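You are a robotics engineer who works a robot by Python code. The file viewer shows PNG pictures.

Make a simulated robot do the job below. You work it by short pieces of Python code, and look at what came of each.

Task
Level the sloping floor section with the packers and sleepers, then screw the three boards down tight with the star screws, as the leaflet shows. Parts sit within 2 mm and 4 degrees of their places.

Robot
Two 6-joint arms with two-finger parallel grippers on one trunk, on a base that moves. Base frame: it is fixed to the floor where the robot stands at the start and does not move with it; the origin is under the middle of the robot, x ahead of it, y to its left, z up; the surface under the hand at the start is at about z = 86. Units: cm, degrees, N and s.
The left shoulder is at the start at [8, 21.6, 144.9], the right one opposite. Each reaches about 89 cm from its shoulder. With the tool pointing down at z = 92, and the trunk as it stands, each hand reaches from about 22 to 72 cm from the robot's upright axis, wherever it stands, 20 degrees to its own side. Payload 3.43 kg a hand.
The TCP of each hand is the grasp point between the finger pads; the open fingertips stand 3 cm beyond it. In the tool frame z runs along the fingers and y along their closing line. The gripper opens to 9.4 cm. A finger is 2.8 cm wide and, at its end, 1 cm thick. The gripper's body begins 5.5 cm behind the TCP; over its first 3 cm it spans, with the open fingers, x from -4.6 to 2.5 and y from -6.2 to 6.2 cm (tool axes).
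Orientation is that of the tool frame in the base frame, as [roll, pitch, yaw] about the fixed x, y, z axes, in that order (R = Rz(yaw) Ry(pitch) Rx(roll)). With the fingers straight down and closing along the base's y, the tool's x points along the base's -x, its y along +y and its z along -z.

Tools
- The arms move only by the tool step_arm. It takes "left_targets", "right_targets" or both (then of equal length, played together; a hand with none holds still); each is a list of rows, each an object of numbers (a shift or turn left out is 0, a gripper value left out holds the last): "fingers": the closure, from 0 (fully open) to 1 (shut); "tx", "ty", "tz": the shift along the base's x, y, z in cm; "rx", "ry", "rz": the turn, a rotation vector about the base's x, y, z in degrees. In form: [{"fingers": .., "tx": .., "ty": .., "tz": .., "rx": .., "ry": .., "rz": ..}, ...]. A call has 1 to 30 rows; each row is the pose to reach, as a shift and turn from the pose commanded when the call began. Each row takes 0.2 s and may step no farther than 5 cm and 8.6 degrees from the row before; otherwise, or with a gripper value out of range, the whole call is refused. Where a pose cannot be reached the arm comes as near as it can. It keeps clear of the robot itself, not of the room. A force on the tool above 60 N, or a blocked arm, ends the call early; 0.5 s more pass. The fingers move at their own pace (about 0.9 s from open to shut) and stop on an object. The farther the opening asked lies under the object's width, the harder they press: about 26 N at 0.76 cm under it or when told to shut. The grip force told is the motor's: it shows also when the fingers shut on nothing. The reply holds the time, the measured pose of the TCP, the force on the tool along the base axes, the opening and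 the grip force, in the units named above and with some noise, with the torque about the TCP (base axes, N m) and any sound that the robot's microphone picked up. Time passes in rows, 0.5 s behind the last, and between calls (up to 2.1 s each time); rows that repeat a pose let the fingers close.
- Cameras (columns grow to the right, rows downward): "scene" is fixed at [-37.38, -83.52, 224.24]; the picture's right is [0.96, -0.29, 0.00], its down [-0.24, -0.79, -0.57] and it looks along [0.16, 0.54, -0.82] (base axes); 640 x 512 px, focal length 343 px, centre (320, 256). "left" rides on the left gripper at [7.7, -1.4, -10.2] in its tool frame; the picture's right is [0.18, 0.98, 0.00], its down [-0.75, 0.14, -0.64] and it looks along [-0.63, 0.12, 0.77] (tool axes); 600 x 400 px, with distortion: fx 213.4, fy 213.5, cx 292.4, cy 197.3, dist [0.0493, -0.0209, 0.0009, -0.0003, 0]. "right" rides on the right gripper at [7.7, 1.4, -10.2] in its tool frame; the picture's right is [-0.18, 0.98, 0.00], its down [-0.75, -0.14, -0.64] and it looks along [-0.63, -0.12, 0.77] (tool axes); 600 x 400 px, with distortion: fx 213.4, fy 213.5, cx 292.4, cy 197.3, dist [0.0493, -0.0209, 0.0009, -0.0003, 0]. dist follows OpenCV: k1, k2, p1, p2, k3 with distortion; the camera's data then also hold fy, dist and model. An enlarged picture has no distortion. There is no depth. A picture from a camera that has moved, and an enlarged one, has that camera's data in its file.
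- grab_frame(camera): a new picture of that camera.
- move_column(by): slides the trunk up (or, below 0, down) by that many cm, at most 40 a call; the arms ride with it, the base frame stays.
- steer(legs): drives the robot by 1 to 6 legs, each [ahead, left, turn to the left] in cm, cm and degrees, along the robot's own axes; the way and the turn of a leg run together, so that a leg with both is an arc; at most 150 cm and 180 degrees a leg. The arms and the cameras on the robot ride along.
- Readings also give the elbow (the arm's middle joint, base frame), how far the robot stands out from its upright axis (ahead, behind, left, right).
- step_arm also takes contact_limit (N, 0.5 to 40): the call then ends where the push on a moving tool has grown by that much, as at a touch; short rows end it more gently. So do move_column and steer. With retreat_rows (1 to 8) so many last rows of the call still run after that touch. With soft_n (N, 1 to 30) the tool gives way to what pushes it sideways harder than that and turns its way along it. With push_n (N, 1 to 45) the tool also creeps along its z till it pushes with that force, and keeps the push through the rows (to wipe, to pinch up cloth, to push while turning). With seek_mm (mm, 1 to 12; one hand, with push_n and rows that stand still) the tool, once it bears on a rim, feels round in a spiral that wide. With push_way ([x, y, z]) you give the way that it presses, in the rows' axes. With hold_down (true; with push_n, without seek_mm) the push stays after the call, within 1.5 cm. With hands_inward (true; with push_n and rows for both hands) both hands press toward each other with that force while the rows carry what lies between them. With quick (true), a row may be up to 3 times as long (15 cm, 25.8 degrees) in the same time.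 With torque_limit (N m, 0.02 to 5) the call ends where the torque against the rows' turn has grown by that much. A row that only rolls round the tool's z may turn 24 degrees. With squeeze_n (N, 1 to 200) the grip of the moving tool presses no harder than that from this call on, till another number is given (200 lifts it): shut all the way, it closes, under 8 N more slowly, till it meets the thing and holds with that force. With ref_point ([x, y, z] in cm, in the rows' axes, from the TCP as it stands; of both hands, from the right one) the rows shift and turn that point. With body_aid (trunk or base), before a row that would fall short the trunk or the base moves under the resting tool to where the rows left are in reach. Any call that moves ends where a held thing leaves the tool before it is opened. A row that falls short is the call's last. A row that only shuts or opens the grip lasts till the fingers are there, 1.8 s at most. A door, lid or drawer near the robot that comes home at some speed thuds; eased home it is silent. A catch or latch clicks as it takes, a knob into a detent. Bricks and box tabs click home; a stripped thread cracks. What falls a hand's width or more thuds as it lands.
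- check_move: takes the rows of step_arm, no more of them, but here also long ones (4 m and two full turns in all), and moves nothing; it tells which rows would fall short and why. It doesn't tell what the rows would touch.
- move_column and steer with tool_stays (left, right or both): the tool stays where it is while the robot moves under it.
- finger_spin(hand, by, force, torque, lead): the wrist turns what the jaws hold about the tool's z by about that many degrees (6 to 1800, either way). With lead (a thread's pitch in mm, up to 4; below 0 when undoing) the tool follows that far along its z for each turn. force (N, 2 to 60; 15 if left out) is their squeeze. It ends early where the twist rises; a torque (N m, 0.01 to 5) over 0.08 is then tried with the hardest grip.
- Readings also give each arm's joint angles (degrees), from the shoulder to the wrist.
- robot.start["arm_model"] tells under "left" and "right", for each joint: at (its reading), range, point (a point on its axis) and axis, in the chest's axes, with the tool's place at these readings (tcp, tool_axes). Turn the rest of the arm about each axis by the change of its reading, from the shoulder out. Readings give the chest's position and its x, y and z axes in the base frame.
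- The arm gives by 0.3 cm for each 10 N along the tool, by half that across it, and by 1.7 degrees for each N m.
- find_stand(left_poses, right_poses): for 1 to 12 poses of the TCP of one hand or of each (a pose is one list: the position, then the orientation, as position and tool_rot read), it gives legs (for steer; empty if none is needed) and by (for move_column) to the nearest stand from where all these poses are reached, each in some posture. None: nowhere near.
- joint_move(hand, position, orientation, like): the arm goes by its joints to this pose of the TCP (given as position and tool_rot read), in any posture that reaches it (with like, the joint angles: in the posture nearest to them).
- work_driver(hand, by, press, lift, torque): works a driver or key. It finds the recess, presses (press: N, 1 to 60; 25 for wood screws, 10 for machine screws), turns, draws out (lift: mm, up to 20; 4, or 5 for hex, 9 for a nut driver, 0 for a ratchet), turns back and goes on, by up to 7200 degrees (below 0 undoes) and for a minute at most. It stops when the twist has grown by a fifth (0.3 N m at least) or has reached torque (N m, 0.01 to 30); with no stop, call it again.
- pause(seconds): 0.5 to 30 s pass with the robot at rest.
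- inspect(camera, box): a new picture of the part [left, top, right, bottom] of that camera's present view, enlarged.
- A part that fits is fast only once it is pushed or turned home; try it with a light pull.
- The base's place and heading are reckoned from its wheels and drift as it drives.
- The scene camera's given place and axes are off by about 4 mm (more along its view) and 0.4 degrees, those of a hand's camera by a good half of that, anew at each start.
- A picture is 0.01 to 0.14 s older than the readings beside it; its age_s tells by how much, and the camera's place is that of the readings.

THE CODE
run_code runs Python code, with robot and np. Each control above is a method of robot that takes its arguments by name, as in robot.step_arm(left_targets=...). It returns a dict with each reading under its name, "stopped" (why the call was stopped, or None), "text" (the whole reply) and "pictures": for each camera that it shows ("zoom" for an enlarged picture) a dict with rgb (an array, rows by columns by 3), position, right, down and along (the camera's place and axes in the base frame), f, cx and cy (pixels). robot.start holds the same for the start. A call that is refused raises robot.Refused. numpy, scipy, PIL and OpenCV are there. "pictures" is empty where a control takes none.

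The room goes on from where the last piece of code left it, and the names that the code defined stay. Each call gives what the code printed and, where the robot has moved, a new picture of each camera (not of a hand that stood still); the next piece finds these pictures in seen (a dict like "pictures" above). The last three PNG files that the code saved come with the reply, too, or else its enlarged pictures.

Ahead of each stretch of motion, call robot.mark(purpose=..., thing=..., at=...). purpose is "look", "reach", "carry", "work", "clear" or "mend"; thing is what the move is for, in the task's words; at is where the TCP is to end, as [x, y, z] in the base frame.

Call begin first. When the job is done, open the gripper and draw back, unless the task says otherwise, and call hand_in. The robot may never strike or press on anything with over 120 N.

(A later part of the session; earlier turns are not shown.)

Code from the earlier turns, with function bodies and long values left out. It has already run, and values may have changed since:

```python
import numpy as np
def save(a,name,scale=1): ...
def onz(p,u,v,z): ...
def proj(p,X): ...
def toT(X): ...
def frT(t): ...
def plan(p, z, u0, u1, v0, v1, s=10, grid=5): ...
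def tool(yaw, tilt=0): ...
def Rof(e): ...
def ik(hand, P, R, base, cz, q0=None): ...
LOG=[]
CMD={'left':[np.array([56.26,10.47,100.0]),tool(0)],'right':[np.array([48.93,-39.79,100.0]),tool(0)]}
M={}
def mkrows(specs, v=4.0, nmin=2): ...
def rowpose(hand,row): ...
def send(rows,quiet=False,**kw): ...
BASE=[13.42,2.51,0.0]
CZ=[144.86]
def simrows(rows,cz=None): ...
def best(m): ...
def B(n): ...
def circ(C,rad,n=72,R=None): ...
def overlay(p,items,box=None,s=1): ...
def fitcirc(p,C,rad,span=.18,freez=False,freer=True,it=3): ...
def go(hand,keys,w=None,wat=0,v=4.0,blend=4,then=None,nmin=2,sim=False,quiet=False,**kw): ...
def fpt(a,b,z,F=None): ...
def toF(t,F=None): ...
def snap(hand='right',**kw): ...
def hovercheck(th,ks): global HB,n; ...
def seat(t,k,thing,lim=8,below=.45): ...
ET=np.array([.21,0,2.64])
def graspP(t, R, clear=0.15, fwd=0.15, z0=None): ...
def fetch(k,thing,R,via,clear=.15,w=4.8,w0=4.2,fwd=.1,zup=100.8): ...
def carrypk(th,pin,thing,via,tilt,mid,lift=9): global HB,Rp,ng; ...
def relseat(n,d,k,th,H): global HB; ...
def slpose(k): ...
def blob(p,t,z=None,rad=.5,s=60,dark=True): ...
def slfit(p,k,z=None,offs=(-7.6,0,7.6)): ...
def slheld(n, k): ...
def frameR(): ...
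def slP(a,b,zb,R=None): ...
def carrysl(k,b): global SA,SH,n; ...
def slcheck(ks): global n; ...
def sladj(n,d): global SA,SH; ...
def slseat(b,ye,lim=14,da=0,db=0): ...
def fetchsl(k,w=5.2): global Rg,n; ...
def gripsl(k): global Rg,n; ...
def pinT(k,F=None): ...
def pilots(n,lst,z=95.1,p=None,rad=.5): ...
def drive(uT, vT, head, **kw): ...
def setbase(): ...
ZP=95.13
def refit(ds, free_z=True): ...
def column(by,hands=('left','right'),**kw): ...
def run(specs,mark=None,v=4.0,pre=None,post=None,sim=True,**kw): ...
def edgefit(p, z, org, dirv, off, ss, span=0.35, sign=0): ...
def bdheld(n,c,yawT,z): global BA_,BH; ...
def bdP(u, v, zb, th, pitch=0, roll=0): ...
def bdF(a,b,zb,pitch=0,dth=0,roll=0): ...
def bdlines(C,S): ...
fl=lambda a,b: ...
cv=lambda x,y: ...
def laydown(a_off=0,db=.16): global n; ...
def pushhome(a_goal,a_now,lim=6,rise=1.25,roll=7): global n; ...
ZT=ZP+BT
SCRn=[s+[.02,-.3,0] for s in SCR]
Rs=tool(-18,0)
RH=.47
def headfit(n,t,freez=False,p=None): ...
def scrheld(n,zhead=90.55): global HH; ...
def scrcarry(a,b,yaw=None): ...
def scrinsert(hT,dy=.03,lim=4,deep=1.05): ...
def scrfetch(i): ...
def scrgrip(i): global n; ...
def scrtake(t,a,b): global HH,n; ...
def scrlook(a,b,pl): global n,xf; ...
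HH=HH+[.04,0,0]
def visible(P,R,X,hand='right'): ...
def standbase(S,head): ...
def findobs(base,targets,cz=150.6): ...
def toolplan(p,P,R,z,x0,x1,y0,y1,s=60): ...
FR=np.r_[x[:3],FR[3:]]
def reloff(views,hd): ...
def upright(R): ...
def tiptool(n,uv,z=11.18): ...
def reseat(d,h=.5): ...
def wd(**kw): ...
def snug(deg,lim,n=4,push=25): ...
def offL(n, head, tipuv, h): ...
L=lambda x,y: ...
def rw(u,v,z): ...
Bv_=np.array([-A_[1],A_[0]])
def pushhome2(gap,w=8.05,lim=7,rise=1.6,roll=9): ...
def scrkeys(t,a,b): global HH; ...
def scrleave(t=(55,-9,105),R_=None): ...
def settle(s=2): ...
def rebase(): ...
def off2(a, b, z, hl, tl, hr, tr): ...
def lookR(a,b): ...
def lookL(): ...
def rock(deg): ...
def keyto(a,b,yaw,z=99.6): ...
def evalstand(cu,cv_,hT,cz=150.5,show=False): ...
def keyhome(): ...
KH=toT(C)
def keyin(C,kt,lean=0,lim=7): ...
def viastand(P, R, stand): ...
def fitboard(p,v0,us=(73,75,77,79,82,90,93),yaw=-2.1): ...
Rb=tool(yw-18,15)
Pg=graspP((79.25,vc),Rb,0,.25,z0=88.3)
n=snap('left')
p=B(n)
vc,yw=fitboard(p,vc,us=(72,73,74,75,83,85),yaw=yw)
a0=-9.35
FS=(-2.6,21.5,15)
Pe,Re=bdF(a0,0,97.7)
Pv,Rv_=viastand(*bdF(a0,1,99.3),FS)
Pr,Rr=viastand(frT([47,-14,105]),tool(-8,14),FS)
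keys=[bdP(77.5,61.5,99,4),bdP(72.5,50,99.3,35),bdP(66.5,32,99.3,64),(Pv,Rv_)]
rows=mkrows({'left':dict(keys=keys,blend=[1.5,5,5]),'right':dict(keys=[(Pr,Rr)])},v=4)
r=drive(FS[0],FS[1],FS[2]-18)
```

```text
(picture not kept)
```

```python
r=robot.pause(seconds=2);LOG.append(r);rebase();CZ[0]=r['chest position'][2]+.05;print(CZ,r['trunk travel left (down, up)'])
n=snap('left');p=B(n);nr=snap('right');pr=B(nr)
def headat(p,a,b,F=None):
    C,rad,e=fitcirc(p,frT(fpt(a,b,ZT)),.5,span=.35,freer=False);C,rad,e=fitcirc(p,C,.49,span=.12);print((a,b),toF(toT(C)),'r %.3f e %.3f'%(rad,e));return C
cl=[headat(p,0,5),headat(p,7.6,15)];cr=[headat(pr,0,-5),headat(pr,7.6,-15)]
d=pilots(nr,[(-7.6,-15)],ZP)
ims=[overlay(q,[circ(C,.49,16)],np.r_[proj(q,C)[0]-45,proj(q,C)[0]+45].astype(int),3)[:270,:270] for q,C in ((p,cl[0]),(p,cl[1]),(pr,cr[0]),(pr,cr[1]))]
save(np.hstack(ims),'a.png')
P,R=CMD['left'];C=P+R@BH;S=R@BA_;print(toF(toT(C)),np.degrees(S[2]))
items=bdlines(C,S)+[fl((-11.4,-19.1,96.25),(11.4,-19.1,96.25)),fl((-3.8,-19,97.03),(-3.8,0,97.03))]
save(overlay(pr,items,[1600,200,2400,1000],1.2),'b.png')
```

```text
base [4.22, 21.25, np.float64(-2.8429495650721632)] chest [4.22, 21.04, 150.25] [ 0. -0.  1.]
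[150.3] [-83.4, 0.6]
L146 pic-cmd [-0.17 -0.16  0.02] [-0.15  0.22 -0.12]
R147 pic-cmd [-0.16 -0.28 -0.02] [ 0.04 -0.07 -0.03]
(0, 5) [ 0.19  4.58 97.03] r 0.492 e 0.017
(7.6, 15) [ 7.68 14.49 97.03] r 0.462 e 0.019
(0, -5) [-0.4  -4.82 97.03] r 0.337 e 0.014
(7.6, -15) [  7.37 -14.96  97.03] r 0.388 e 0.026
-7.6 -15 [ -7.8  -14.74  95.13] dia 0.33
[ -9.54   0.97 101.33] [-0.23  0.14 57.3 ]
at 1061 s; pictures: scene, a.png, b.png
```

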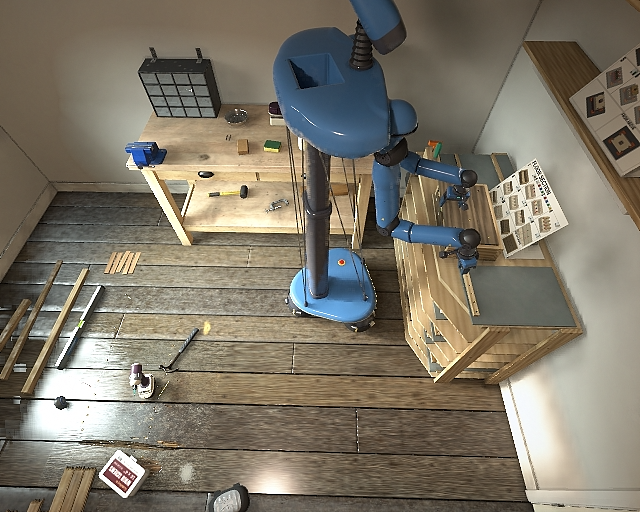

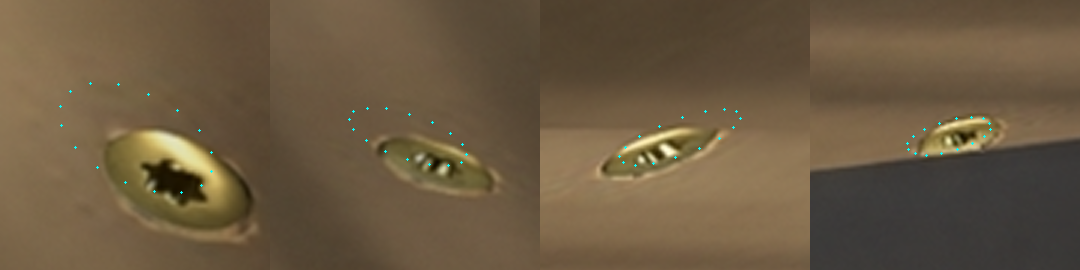

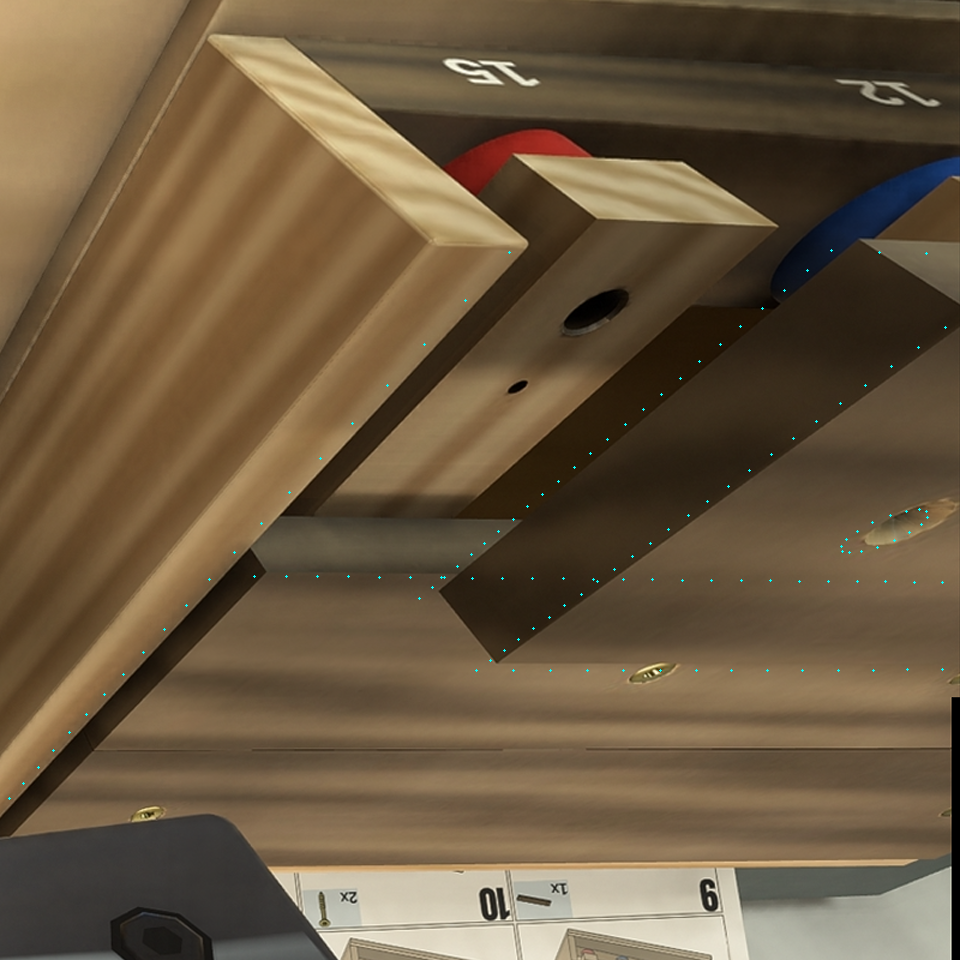

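```python
def px(q,C,xy): return (proj(q,C)[0]-45).astype(int)+(np.array(xy)+.5)/3-.5
dl={(0,5,ZT):px(p,cl[0],(178,181)),(7.6,15,ZT):px(p,cl[1],(168,165))}
dr={(0,-5,ZT):px(pr,cr[0],(120,153)),(7.6,-15,ZT):px(pr,cr[1],(148,137))};dr.update(d)
for q,dd in ((p,dl),(pr,dr)):
    for k,uv in dd.items(): print(k,toF(toT(onz(q,*uv,k[2]))))
xl=refit([(p,dl)]);xr=refit([(pr,dr)])
e=edgefit(p,ZT,FR[:2],Bv_,3.8,[-8,-6,-4,-2],span=.5);print('board 2 near edge (left cam)',(-e[:,0]).round(2),e[:,1].round())
e=edgefit(pr,ZT,FR[:2],Bv_,3.8,[-18,-16,-14],span=.5);print('board 2 near edge (right cam)',(-e[:,0]).round(2),e[:,1].round())
print('hole of held board (right cam)',toF(toT(onz(pr,1600+911/1.2,200+521/1.2,C[2]))))
```

```text
(0, 5, 97.03) [ 0.    4.94 97.03]
(7.6, 15, 97.03) [ 7.6  14.97 97.03]
(0, -5, 97.03) [-0.12 -4.75 97.03]
(7.6, -15, 97.03) [  7.39 -14.81  97.03]
(-7.6, -15, 95.13) [ -7.8  -14.74  95.13]
refit [59.83 22.96 -3.4   0.01] res [ 0.   0.1 -0.1 -0.1]
refit [59.72 23.27 -3.73  0.  ] res [ 0.2 -0.5 -0.1  0.3 -0.1  0.2]
board 2 near edge (left cam) [-3.31 -3.31 -3.76 -3.76] [ 0.  0. 42. 34.]
board 2 near edge (right cam) [-4.06 -4.26 -3.31] [2. 3. 5.]
hole of held board (right cam) [ -9.73 -13.69 101.33]
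at 1061 s; pictures: none, as the robot has not moved
```

```python
FR[:3]=[59.83,22.98,-3.45]
r=go('left',[bdF(a0,.5,97.4,2)],v=1.2,quiet=True)
r=go('left',[bdF(a0,.5,96.4,2),bdF(a0,-.7,96.4,2)],v=.4,blend=.3,contact_limit=3.5)
P,R=np.array(r['left_position']),Rof(r['left_tool_rot']);print('centre',toF(toT(P+R@BH)))
nr=snap('right');pr=B(nr);C=P+R@BH;S=R@BA_
items=bdlines(C,S)[:5]+[fl((-11.4,-19.1,96.25),(11.4,-19.1,96.25))]
save(overlay(pr,items,[1600,200,2400,1000],1.1),'a.png')
```

```text
t 1062.4 stopped None chest [4.25, 21.02, 150.25] []
CMD reset left
left cmdT [50.44 23.07 99.31] meas-cmd [0. 0. 0.] [0. 0. 0.] fk-cmd [0.02 0.31 0.14] [-0.07 -0.06 -0.01] 
   F [-0.3, 1.1, -2.3] M [0.01, 0.0, -0.05] w 7.53 gf 26.3 q [-43.3, 39.2, 0.0, 47.5, -15.4, -93.8, 114.5]
t 1064.2 stopped stopped in row 7 (left hand): the force on the tool changed by as much as was asked; the commanded pose now lies on the row's line, as far along as the tool got chest [4.17, 21.01, 150.26] ["stopped in row 7 (left hand): the force on the tool changed by as much as was asked; the commanded pose now lies on the row's line, as far along as the tool got"]
centre [-9.43 -0.18 98.22]
R148 pic-cmd [-0.02 -0.15 -0.01] [ 0.05 -0.01 -0.05]
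at 1064 s; pictures: scene, left, a.png
```

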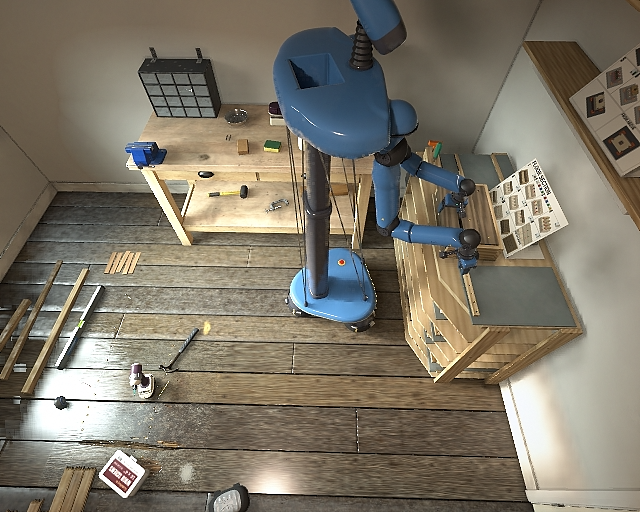

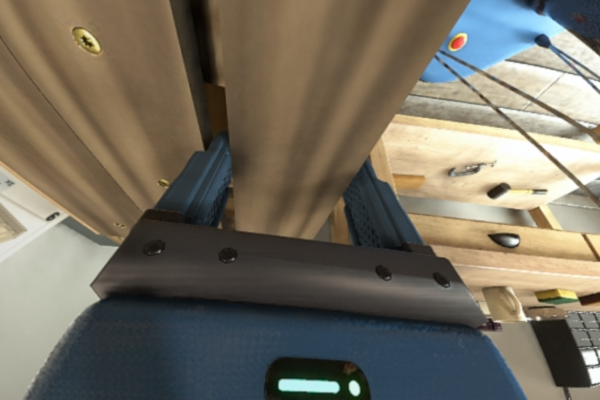

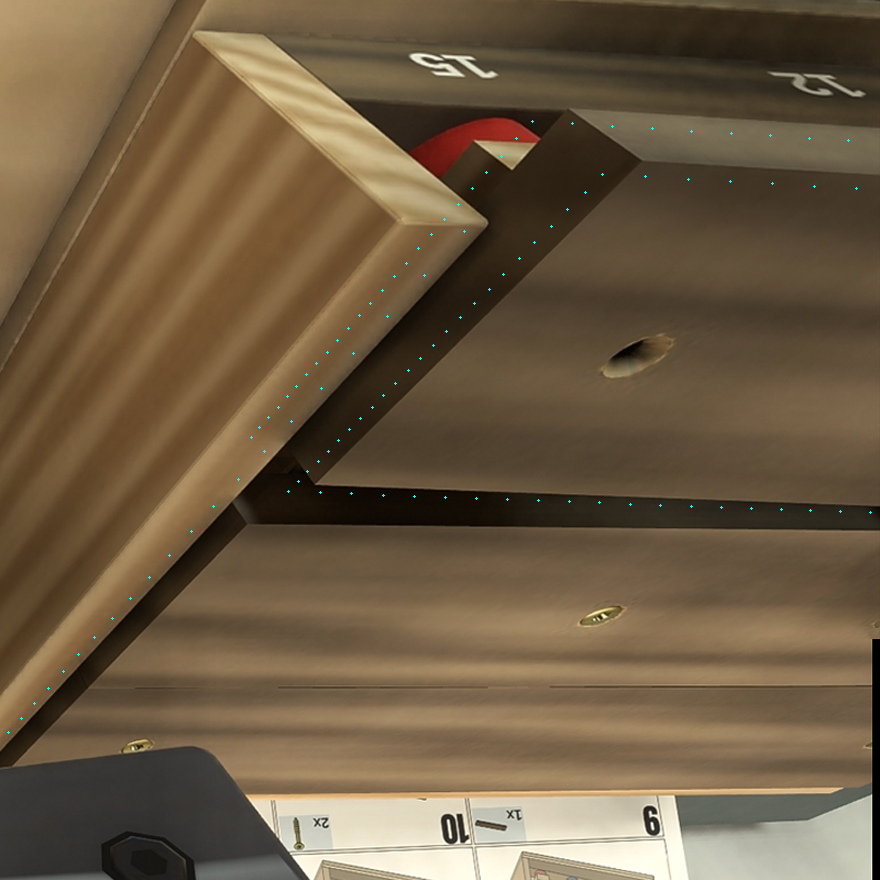

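```python
r=laydown(db=.18)
n=snap('left');p=B(n);nr=snap('right');pr=B(nr);P,R=CMD['left'];c=toF(toT(P+R@BH));print(c,np.degrees((R@BA_)[2]))
A_=np.array([np.cos(np.radians(FR[2])),np.sin(np.radians(FR[2]))]);Bv_=np.array([-A_[1],A_[0]])
for off,nm in ((3.78,'board2 near'),(-(c[0]+3.79),'board3 far'),(-(c[0]-3.79),'board3 near')):
    e=edgefit(p,c[2],FR[:2],Bv_,off,[-6,-5,-4,-3],span=.35);print(nm,(-e[:,0]).round(2),e[:,1].round())
items=[fl((c[0]-3.79,-19,97.03),(c[0]-3.79,0,97.03)),fl((c[0]+3.79,-19,97.03),(c[0]+3.79,0,97.03)),fl((c[0]-3.79,-19,95.13),(c[0]-3.79,0,95.13)),fl((-3.8,-19,97.03),(-3.8,0,97.03))]
save(overlay(pr,items,[1600,200,2400,1000],1.1),'a.png')
```

```text
L149 pic-cmd [0.04 0.15 0.09] [-0.13 -0.07  0.19]
now [-9.48  0.01 98.31]
CMD reset left
left cmdT [50.45 23.39 98.03] meas-cmd [0. 0. 0.] [0. 0. 0.] fk-cmd [0.06 0.07 0.2 ] [-0.   -0.05 -0.01] 
   F [-0.1, -0.4, -2.3] M [-0.12, 0.05, 0.02] w 7.53 gf 25.8 q [-42.5, 38.9, 0.0, 46.2, -13.6, -91.0, 114.1]
t 1066.5 stopped stopped in row 7 (left hand): the force on the tool changed by as much as was asked; the commanded pose now lies on the row's line, as far along as the tool got chest [4.1, 21.16, 150.14] ["stopped in row 7 (left hand): the force on the tool changed by as much as was asked; the commanded pose now lies on the row's line, as far along as the tool got"]
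centre [-9.43  0.11 96.93]
L150 pic-cmd [ 0.   -0.15  0.1 ] [ 0.01 -0.07 -0.01]
R151 pic-cmd [-0.04 -0.07  0.02] [ 0.03 -0.02 -0.04]
[-9.4   0.12 97.06] [-0.31 -0.02 57.29]
board2 near [-3.76 -3.76 -3.76 -3.76] [35. 36. 35. 34.]
board3 far [-5.66 -5.27 -5.64 -5.64] [10.  5. 35. 35.]
board3 near [-13.18 -13.18 -13.17 -13.17] [21. 13. 49. 37.]
at 1066 s; pictures: scene, left, a.png
```

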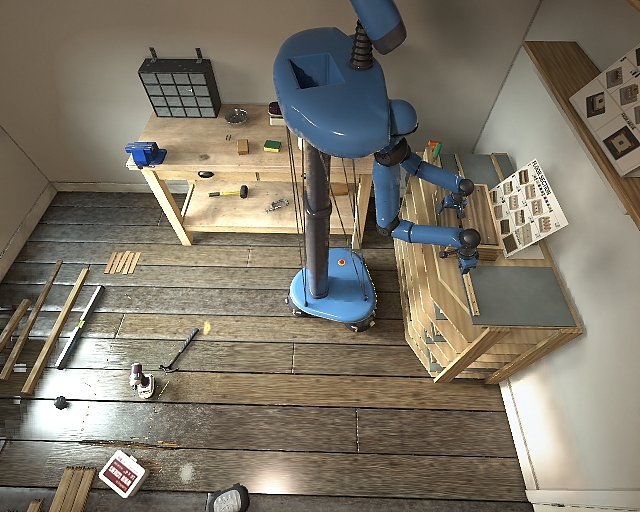

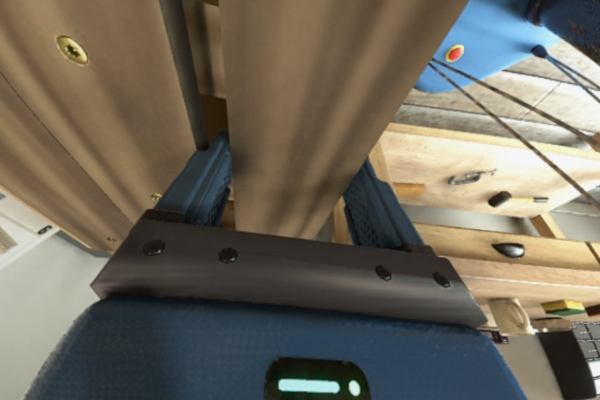

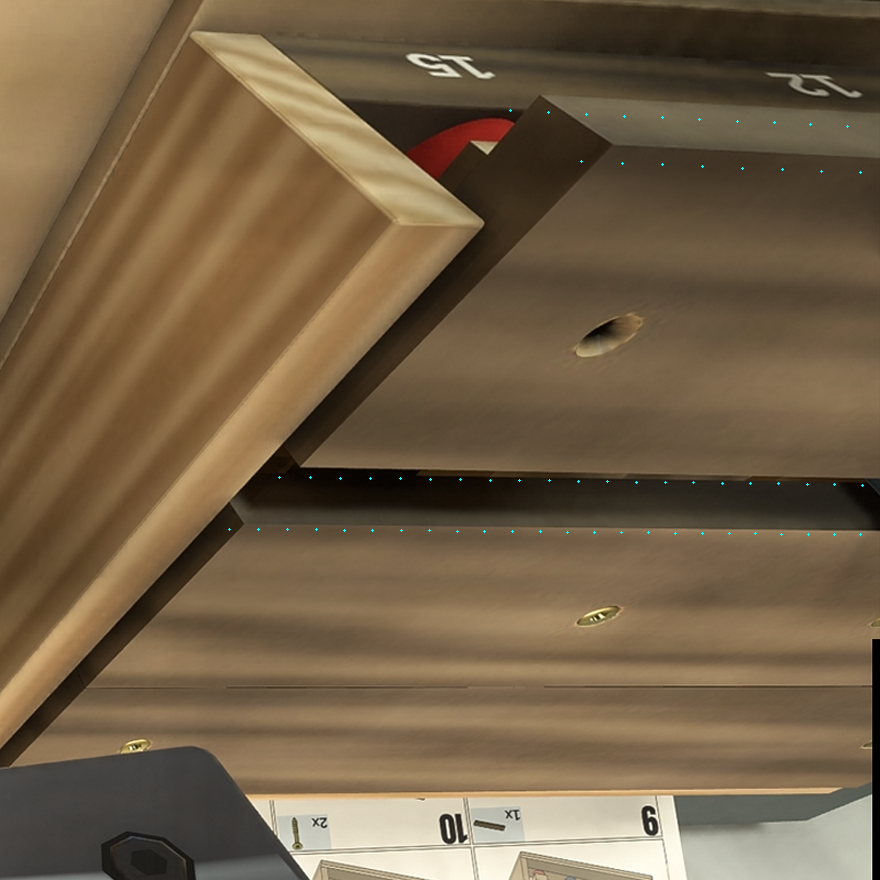

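```python
r=pushhome2(1.88)
n=snap('left');p=B(n);save(p['rgb'][0:1100:2,0:2400:2],'a.png')
nr=snap('right');pr=B(nr);save(plan(pr,ZT,44,72,0,26,s=30,grid=0),'b.png')
```

```text
near/far tip z [np.float64(96.17), np.float64(97.45)] y.A -0.9873069033472492
left 18 rows; margin 22.6 err 0.00 minJ4 46 elbow z 121 end q [-43.  36.   0.  53. -17. -87. 116.] elbowT [ 21.1   33.02 123.29]
CMD reset left
left cmdT [52.02 23.29 99.61] meas-cmd [0. 0. 0.] [0. 0. 0.] fk-cmd [0.19 0.16 0.02] [-0.13  0.06  0.02] 
   F [-3.2, 0.3, 0.3] M [0.02, 0.14, -0.03] w 8.1 gf 2.0 q [-43.1, 35.9, 0.0, 53.6, -17.6, -88.6, 115.6]
t 1071.0 stopped stopped in row 18 (left hand): the force on the tool changed by as much as was asked; the commanded pose now lies on the row's line, as far along as the tool got chest [4.11, 21.15, 150.21] ["stopped in row 18 (left hand): the force on the tool changed by as much as was asked; the commanded pose now lies on the row's line, as far along as the tool got"]
near finger inner at [-11.38  -0.93  96.09]
L152 pic-cmd [ 0.2  -0.07  0.06] [-0.26 -0.01  0.02]
R153 pic-cmd [-0.01 -0.11  0.03] [ 0.03 -0.03 -0.18]
at 1071 s; pictures: scene, left, a.png, b.png
```

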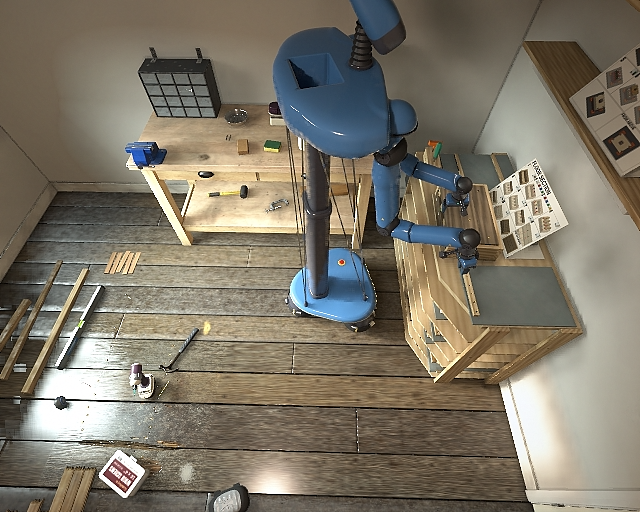

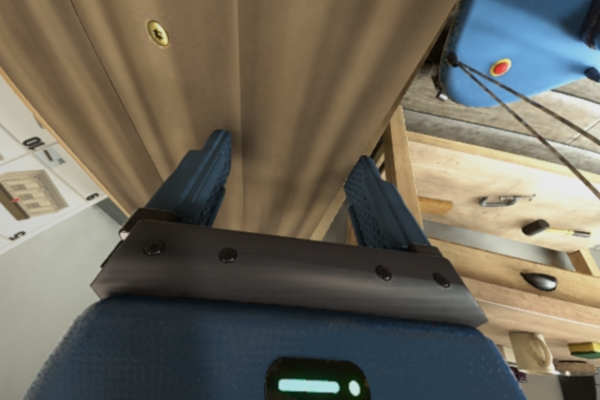

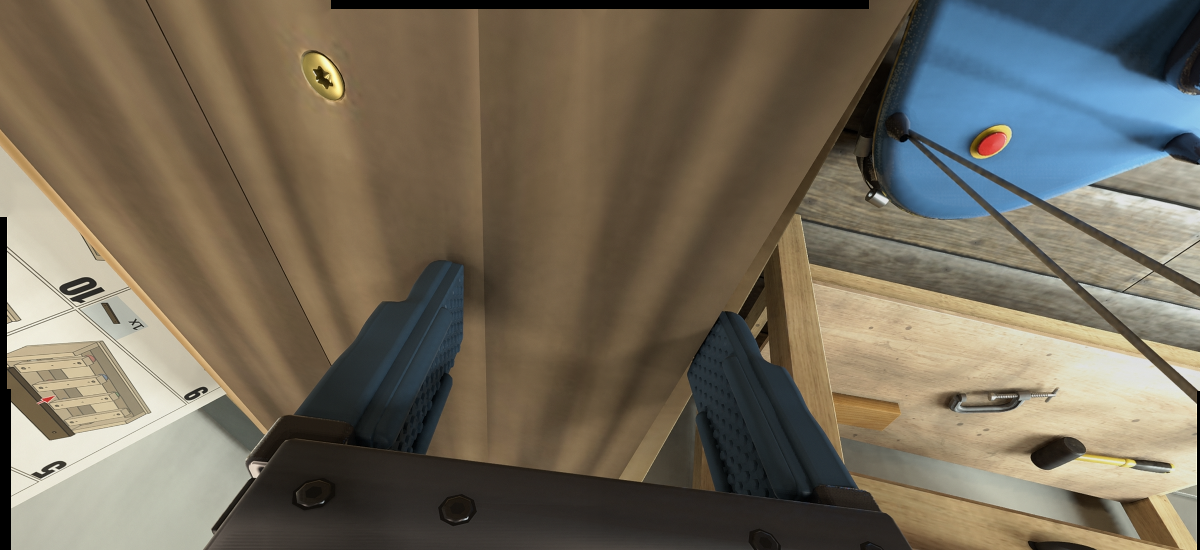

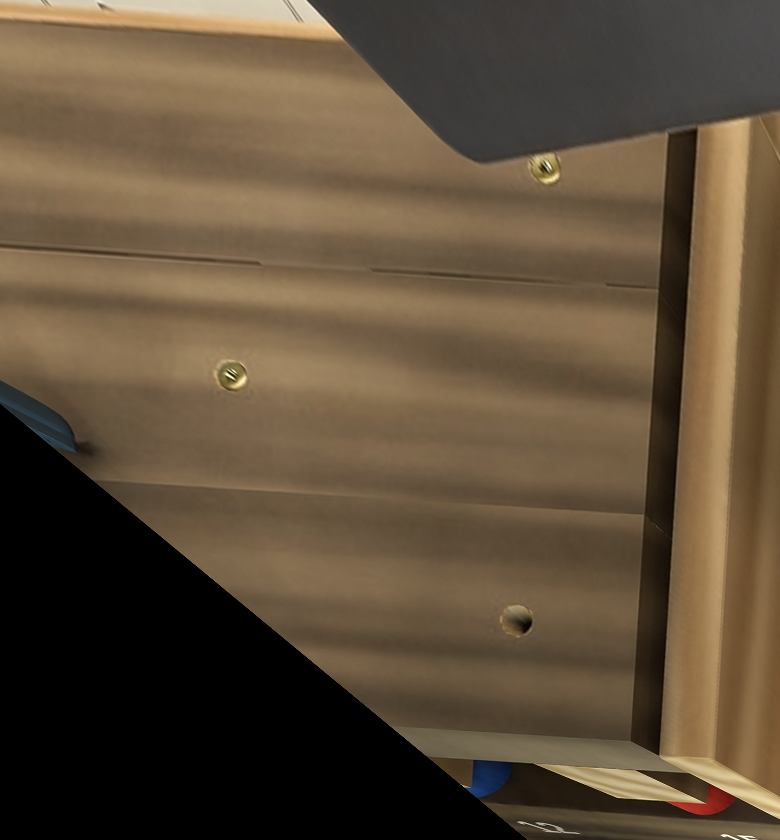

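```python
P,R=CMD['left'];A=frameR()[:,0];Rk=tool(-21.5,0);Pk=frT([KH[0]+.05,KH[1],98.0])
kl=[(P-.5*A+[0,0,.3],R,.5),(P-.6*A+[0,0,4.5],R),(frT([54,42,110]),tool(25,10)),(frT([55,60,111.5]),tool(-12,6)),(frT([53,72,111]),tool(-21.5,1)),(Pk+[0,0,7.2],Rk,.7)]
i=1;Ps=frT(np.r_[SCRn[i][:2]+[-.1,.25],90.55-.85])-Rs@ET
kr=[(Ps+[0,0,6.5],Rs),(Ps+[0,0,2.6],Rs,.6)]
robot.mark(purpose='reach',thing='star key and star screw',at=Ps.tolist())
r=run({'left':dict(keys=kl,blend=[.3,2,6,4,2],w=3.8,wat=.25),'right':dict(keys=kr,blend=[2.5])})
nr=snap('right',cols=(0,1,2));C,rad,e=headfit(nr,np.r_[SCRn[i][:2]+[-.1,.25],90.55]);print(toT(C),SCRn[i],'r %.3f'%rad,e)
save(overlay(B(nr),[circ(C,rad,20)],[1000,480,1360,720],1.5),'a.png')
```

```text
left 21 rows; margin 8.4 err 0.00 minJ4 51 elbow z 121 end q [ 14.  44.   0.  51.  -0. -95. -32.] elbowT [ 23.85  57.76 126.75]
right 21 rows; margin 10.2 err 0.00 minJ4 62 elbow z 114 end q [ 44.  27.   0.  62.  -0. -89. -29.] elbowT [ 27.95  -6.78 119.66]
left cmdT [ 51.87  73.13 105.2 ] meas-cmd [-0.1  -0.12  0.01] [-0.62  0.89  0.3 ] fk-cmd [-0.01  0.16  0.11] [-0.66  0.78  0.31] 
   F [0.8, -0.2, 0.2] M [0.01, -0.03, -0.04] w 3.78 gf 0.1 q [13.9, 44.7, 0.0, 49.5, 0.5, -95.1, -32.2]
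right cmdT [ 55.64 -22.21  94.94] meas-cmd [ 0.14 -0.11 -0.25] [ 0.1  -0.03 -0.  ] fk-cmd [ 0.05  0.1  -0.01] [0.21 0.05 0.05] 
   F [-0.1, -0.4, 0.4] M [0.0, 0.0, -0.02] w 2.2 gf 0.1 q [44.2, 26.9, 0.0, 62.1, 0.1, -89.2, -29.1]
t 1075.8 stopped None chest [4.18, 20.89, 150.29] []
R154 pic-cmd [ 0.06 -0.08 -0.07] [ 0.15  0.06 -0.09]
[ 55.43 -22.19  90.55] [ 55.53 -22.46  90.49] r 0.474 0.005149112035838966
at 1076 s; pictures: scene, right, left, a.png
```

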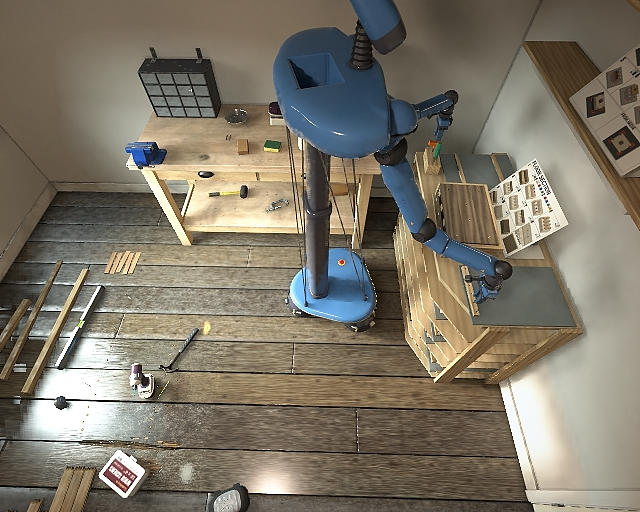

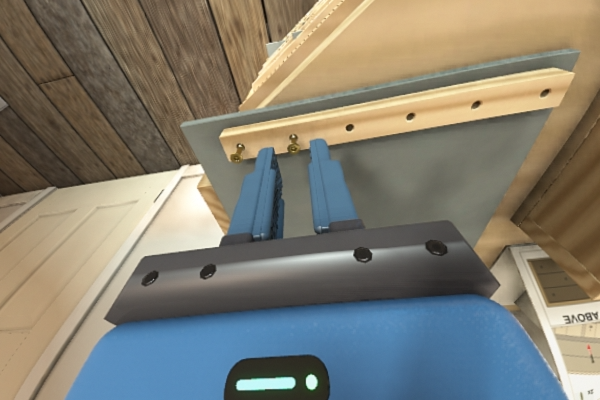

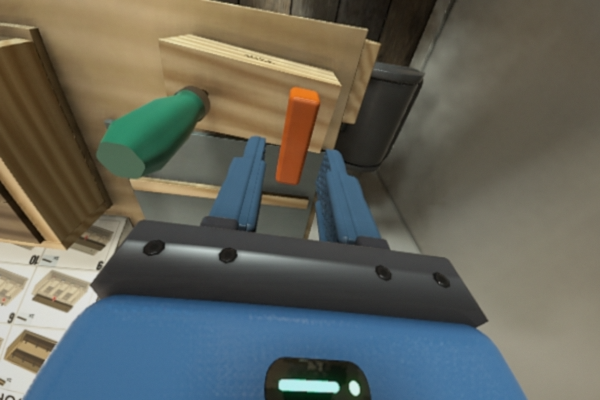

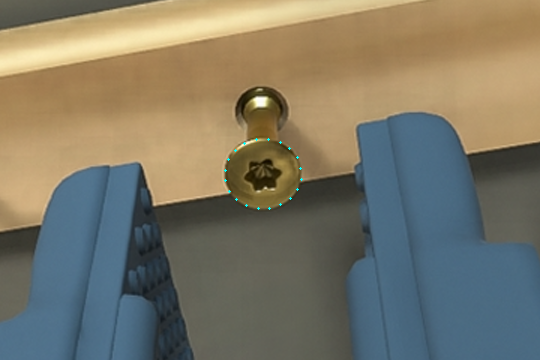

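```python
for j in range(i): SCRn[j]=SCRn[j]+(toT(C)-SCRn[i])*[1,1,0]
Rr=CMD['right'][1];Ps=np.r_[C[:2],90.55-.85]-Rr@ET-[.05,0,0];tS=toT(C)
r=go('right',[(Ps,Rr)],v=1.2,then=0);assert .7<r['right_grip_width']<.9
sr,Pe=scrkeys(tS,-7.6,15)
r=run({'right':sr},('carry','star screw',Pe))
def holelook(a,b):
    global n
    n=snap('right');p=B(n);P,R=best(M[n]);hd=P+R@HH;hT=fpt(a,b,ZT);axis=np.array([hd-[0,0,d] for d in np.arange(0,3.6,.5)])
    print('head',toF(toT(hd)));save(overlay(p,[axis,circ(frT(hT),.5,20),circ(hd,RH,12)],[1080,480,1280,720],3),'a.png');return p
p=holelook(-7.6,15)
```

```text
right cmdT [ 55.6  -22.21  92.34] meas-cmd [-0.14 -0.06  0.  ] [-0.07 -0.06 -0.  ] fk-cmd [-0.08  0.1   0.09] [-0.02  0.09  0.05] 
   F [0.0, -0.4, 1.0] M [-0.03, 0.0, 0.0] w 0.82 gf 25.5 q [44.3, 27.6, 0.0, 56.4, 0.0, -84.2, -29.2]
t 1077.5 stopped None chest [4.17, 20.89, 150.29] []
R155 pic-cmd [-0.05 -0.11 -0.12] [ 0.01  0.   -0.07]
HH [ 0.08 -0.02  1.8 ]
right 22 rows; margin 9.9 err 0.00 minJ4 57 elbow z 116 end q [-25.  34.   0.  65.   0. -99.  43.] elbowT [ 28.77  17.86 122.47]
right cmdT [ 53.23  38.42 103.23] meas-cmd [ 0.15 -0.18 -0.06] [-0.35  0.24 -0.25] fk-cmd [0.19 0.11 0.04] [-0.19  0.02 -0.1 ] 
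   F [0.3, 0.1, 0.2] M [0.03, -0.01, 0.02] w 0.82 gf 25.7 q [-24.9, 34.8, 0.0, 63.8, 0.0, -98.7, 43.6]
t 1082.6 stopped None chest [4.16, 20.89, 150.29] []
R156 pic-cmd [ 0.04  0.03 -0.05] [-0.29  0.1  -0.11]
head [ -7.47  15.06 101.42]
at 1083 s; pictures: scene, right, a.png
```

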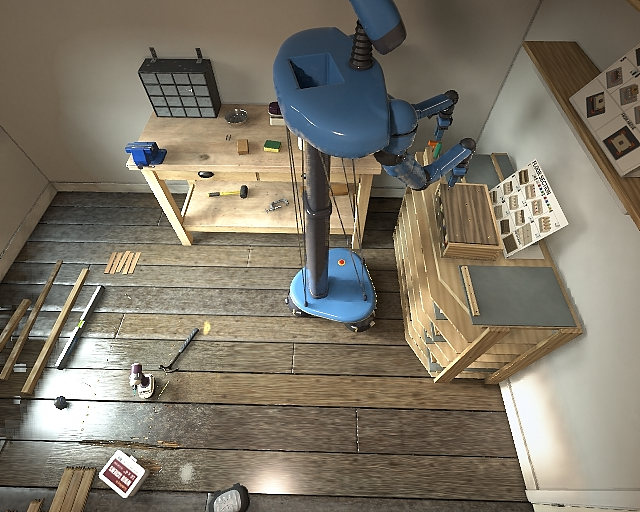

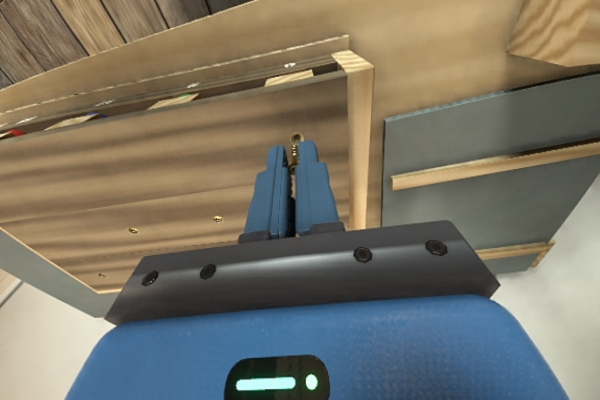

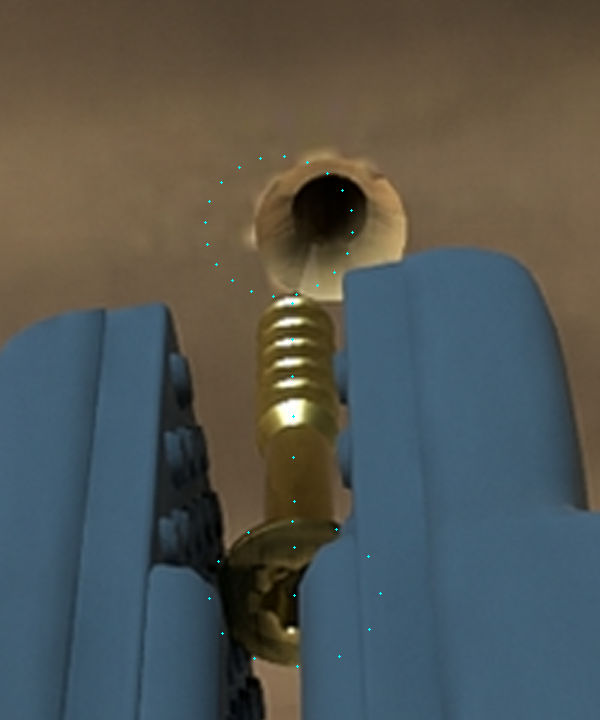

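```python
C0=onz(p,1080+331.5/3-.5,480+228.5/3-.5,ZT);hT=toT(C0);print(toF(hT));FRr=hT-fpt(-7.6,15,ZT)
r=scrinsert(hT+[-.02,0,0],deep=1.0,lim=5)
nr=snap('right');p=B(nr);save(plan(p,ZT,46,62,16,46,s=36,grid=0),'a.png');save(overlay(B(nr),[circ(frT(hT),.5,20)],[1060,500,1300,760],3),'b.png')
```

```text
[-7.53 15.35 97.03]
t 1085.5 stopped None chest [4.14, 20.88, 150.29] []
F [-1.6, -0.9, 4.0] w 0.82 head over board 1.09
R157 pic-cmd [-0.05 -0.01  0.12] [-0.01 -0.02  0.02]
at 1086 s; pictures: scene, right, a.png, b.png
```

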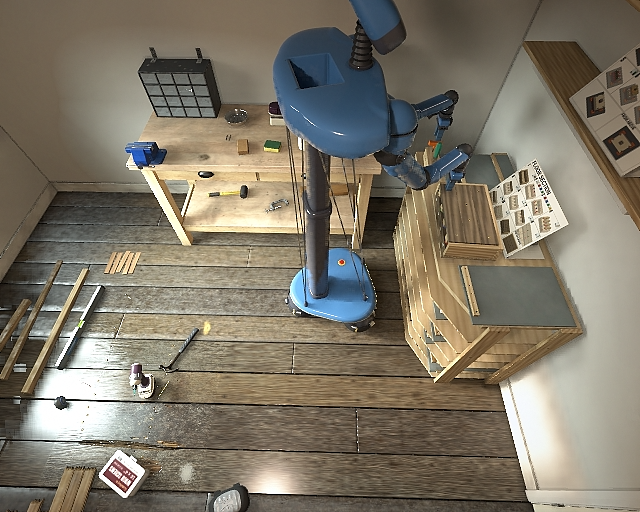

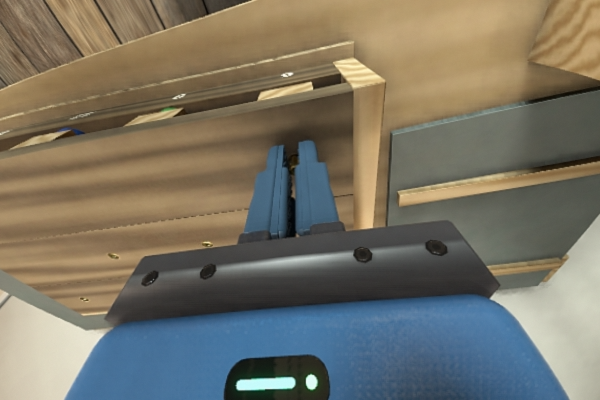

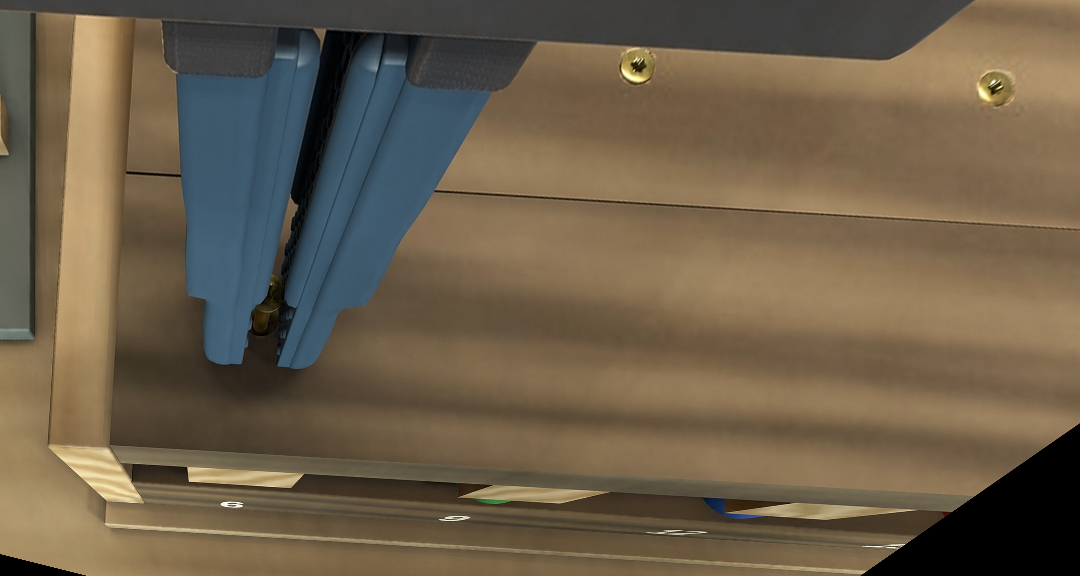

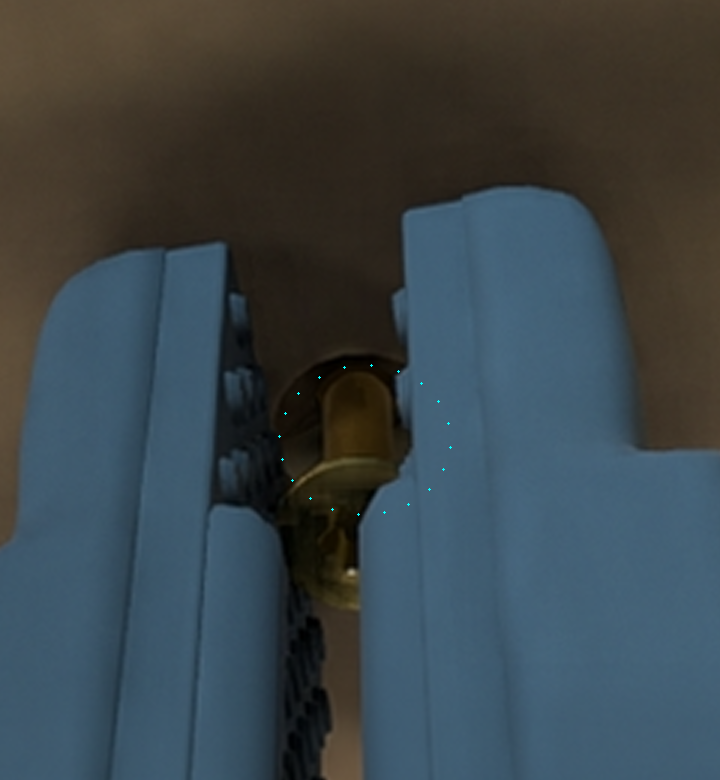

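```python
r=scrfetch(0)
i=0;nr=snap('right',cols=(0,1,2));C,rad,e=headfit(nr,np.r_[SCRn[i][:2],90.55]);print(toT(C),SCRn[i],'r %.3f'%rad,e)
save(overlay(B(nr),[circ(C,rad,20)],[1000,480,1360,720],1.5),'a.png')
n=snap('left',cols=(1,2));p=B(n);save(toolplan(p,*CMD['left'],CMD['left'][0][2]-100.0,-6,6,-4,4),'b.png');print(toT(CMD['left'][0]))
```

```text
right 23 rows; margin 8.2 err 0.00 minJ4 54 elbow z 115 end q [ 48.  32.   0.  54.  -0. -86. -33.] elbowT [ 29.37  -9.41 121.47]
right cmdT [ 55.63 -26.62  94.94] meas-cmd [-0.15 -0.16 -0.2 ] [ 0.25 -0.19 -0.2 ] fk-cmd [-0.13  0.06 -0.06] [ 0.26 -0.18 -0.07] 
   F [0.5, -1.2, -0.4] M [0.02, -0.01, 0.02] w 2.17 gf 0.0 q [48.6, 31.6, 0.0, 54.2, 0.3, -85.9, -33.4]
t 1091.0 stopped None chest [4.17, 20.88, 150.28] []
R158 pic-cmd [-0.32 -0.12 -0.15] [ 0.25 -0.14 -0.21]
[ 55.4  -26.62  90.55] [ 55.42 -26.62  90.48] r 0.474 0.004674579859103551
L159 pic-cmd [ 0.18 -0.12  0.05] [-0.71  0.85  0.34]
[ 51.88  73.14 105.23]
at 1091 s; pictures: scene, right, a.png, b.png
```

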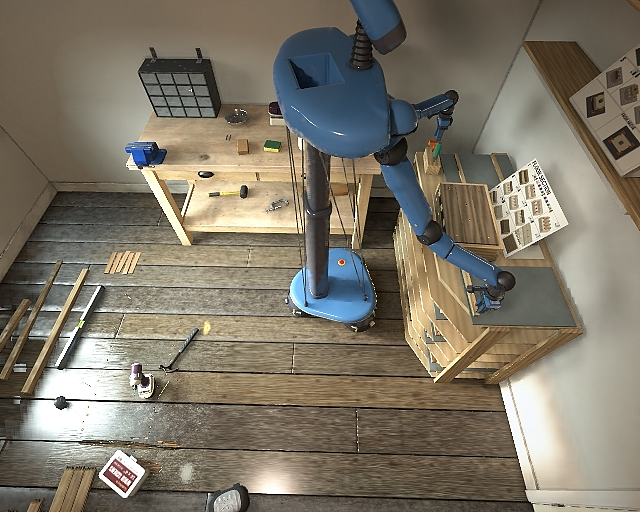

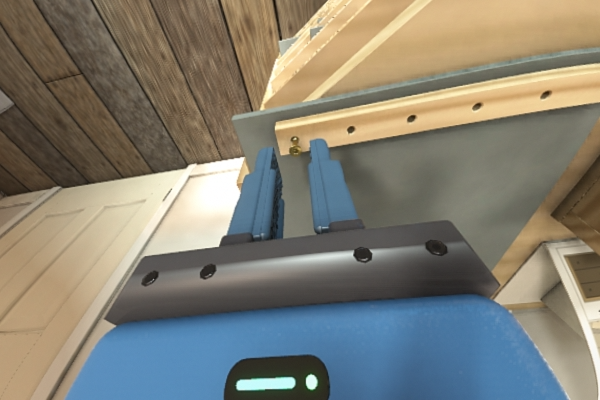

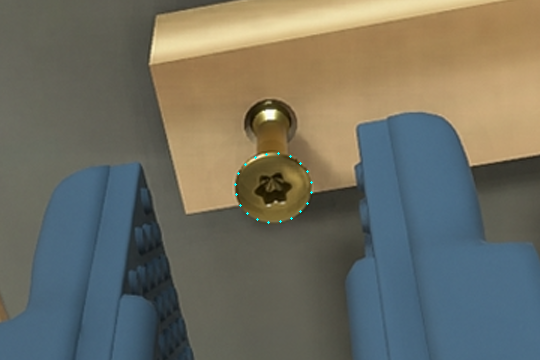

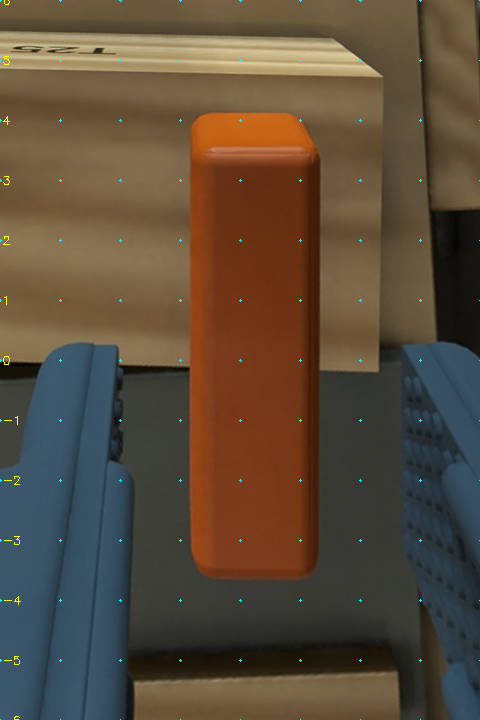

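```python
P,R=CMD['left'];bc=P+R@np.array([-.05,.24,P[2]-100.0]);print('bar',toT(bc))
Rr=CMD['right'][1];Ps=np.r_[C[:2],90.55-.85]-Rr@ET-[.05,0,0];tS=toT(C)
Pk=np.r_[bc[:2],98.0]+frT([-.19,.02,0]);print(ik('left',Pk,Rk,BASE,CZ[0])[:3])
robot.mark(purpose='reach',thing='star key and star screw',at=Pk.tolist())
rows=mkrows({'left':dict(keys=[(Pk+[0,0,4.5],Rk),(Pk,Rk)],blend=1),'right':dict(keys=[(Ps,Rr)])},v=1.6)
rows['left_targets'].append(dict(rows['left_targets'][-1],fingers=1.0));rows['right_targets'].append(dict(rows['right_targets'][-1],fingers=1.0))
ck=robot.check_move(**rows)['text'];assert 'every row' in ck,ck
r=send(rows);assert .7<r['right_grip_width']<.9 and 2.45<r['left_grip_width']<2.65
n=snap('left',cols=(1,2));save(B(n)['rgb'][300:1000,900:1500],'a.png');KG=[CMD['left'][0].copy(),CMD['left'][1].copy()];print(toT(KG[0]))
KT=np.array([0,-.03,KG[0][2]-87.0])
sr,Pe=scrkeys(tS,-7.6,-15)
P,R=CMD['left'];Re=tool(47,0);Ph=frT(fpt(-7.6,15,99.5))-Re@KT;print(ik('left',Ph,Re,BASE,CZ[0])[:3])
kl=[(P+[0,0,7.6],R,.45),(frT([56,71.5,109.5]),tool(-20,3)),(frT([60,62,111]),tool(-8,6)),(frT([57,48,111.3]),tool(25,3)),(Ph+[0,0,.4],Re),(Ph,Re,.5)]
rows=mkrows({'left':dict(keys=kl,blend=[.6,2,4,4,.3]),'right':sr},v=4);simrows(rows);print(robot.check_move(**rows)['text'])
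```

```text
bar [ 51.89  73.3  100.  ]
(array([ 13.82,  48.03,   0.  ,  29.73,  -0.01, -77.77, -32.47]), 3.1297562096325174e-14, 27.727428530169277)
left cmdT [51.7  73.32 98.  ] meas-cmd [ 0.02 -0.06 -0.07] [-0.11 -0.28  0.3 ] fk-cmd [0.1  0.06 0.23] [-0.02 -0.42  0.27] 
   F [-1.0, -0.2, 0.1] M [-0.03, 0.0, 0.02] w 2.58 gf 25.8 q [13.9, 47.5, 0.0, 31.2, 0.1, -78.3, -32.3]
right cmdT [ 55.56 -26.65  92.34] meas-cmd [-0.11 -0.14 -0.04] [-0.   -0.01 -0.06] fk-cmd [0.09 0.03 0.06] [ 0.   -0.01  0.13] 
   F [0.0, 0.5, -0.3] M [-0.02, -0.01, 0.04] w 0.79 gf 26.2 q [48.5, 33.4, 0.0, 46.5, 0.3, -80.0, -33.4]
t 1093.4 stopped None chest [4.18, 20.89, 150.28] []
L160 pic-cmd [ 0.12 -0.08  0.03] [ 0.01 -0.34  0.37]
[51.78 73.35 98.1 ]
R161 pic-cmd [-0.1  -0.17  0.06] [-0.01  0.03 -0.02]
HH [ 0.17 -0.02  1.82]
(array([ -21.53,   33.79,    0.  ,   78.9 ,    0.01, -112.7 ,   71.38]), 1.824900879814335e-14, 2.3040276956558188)
left 19 rows; margin 1.8 err 0.00 minJ4 33 elbow z 122 end q [ -22.   34.    0.   79.    0. -113.   71.] elbowT [ 22.59  41.83 122.27]
right 19 rows; margin 3.3 err 0.00 minJ4 47 elbow z 115 end q [   7.   10.    0.  101.    0. -112.   11.] elbowT [ 20.91   4.17 115.36]
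every row is in reach
at 1093 s; pictures: scene, right, left, a.png
```

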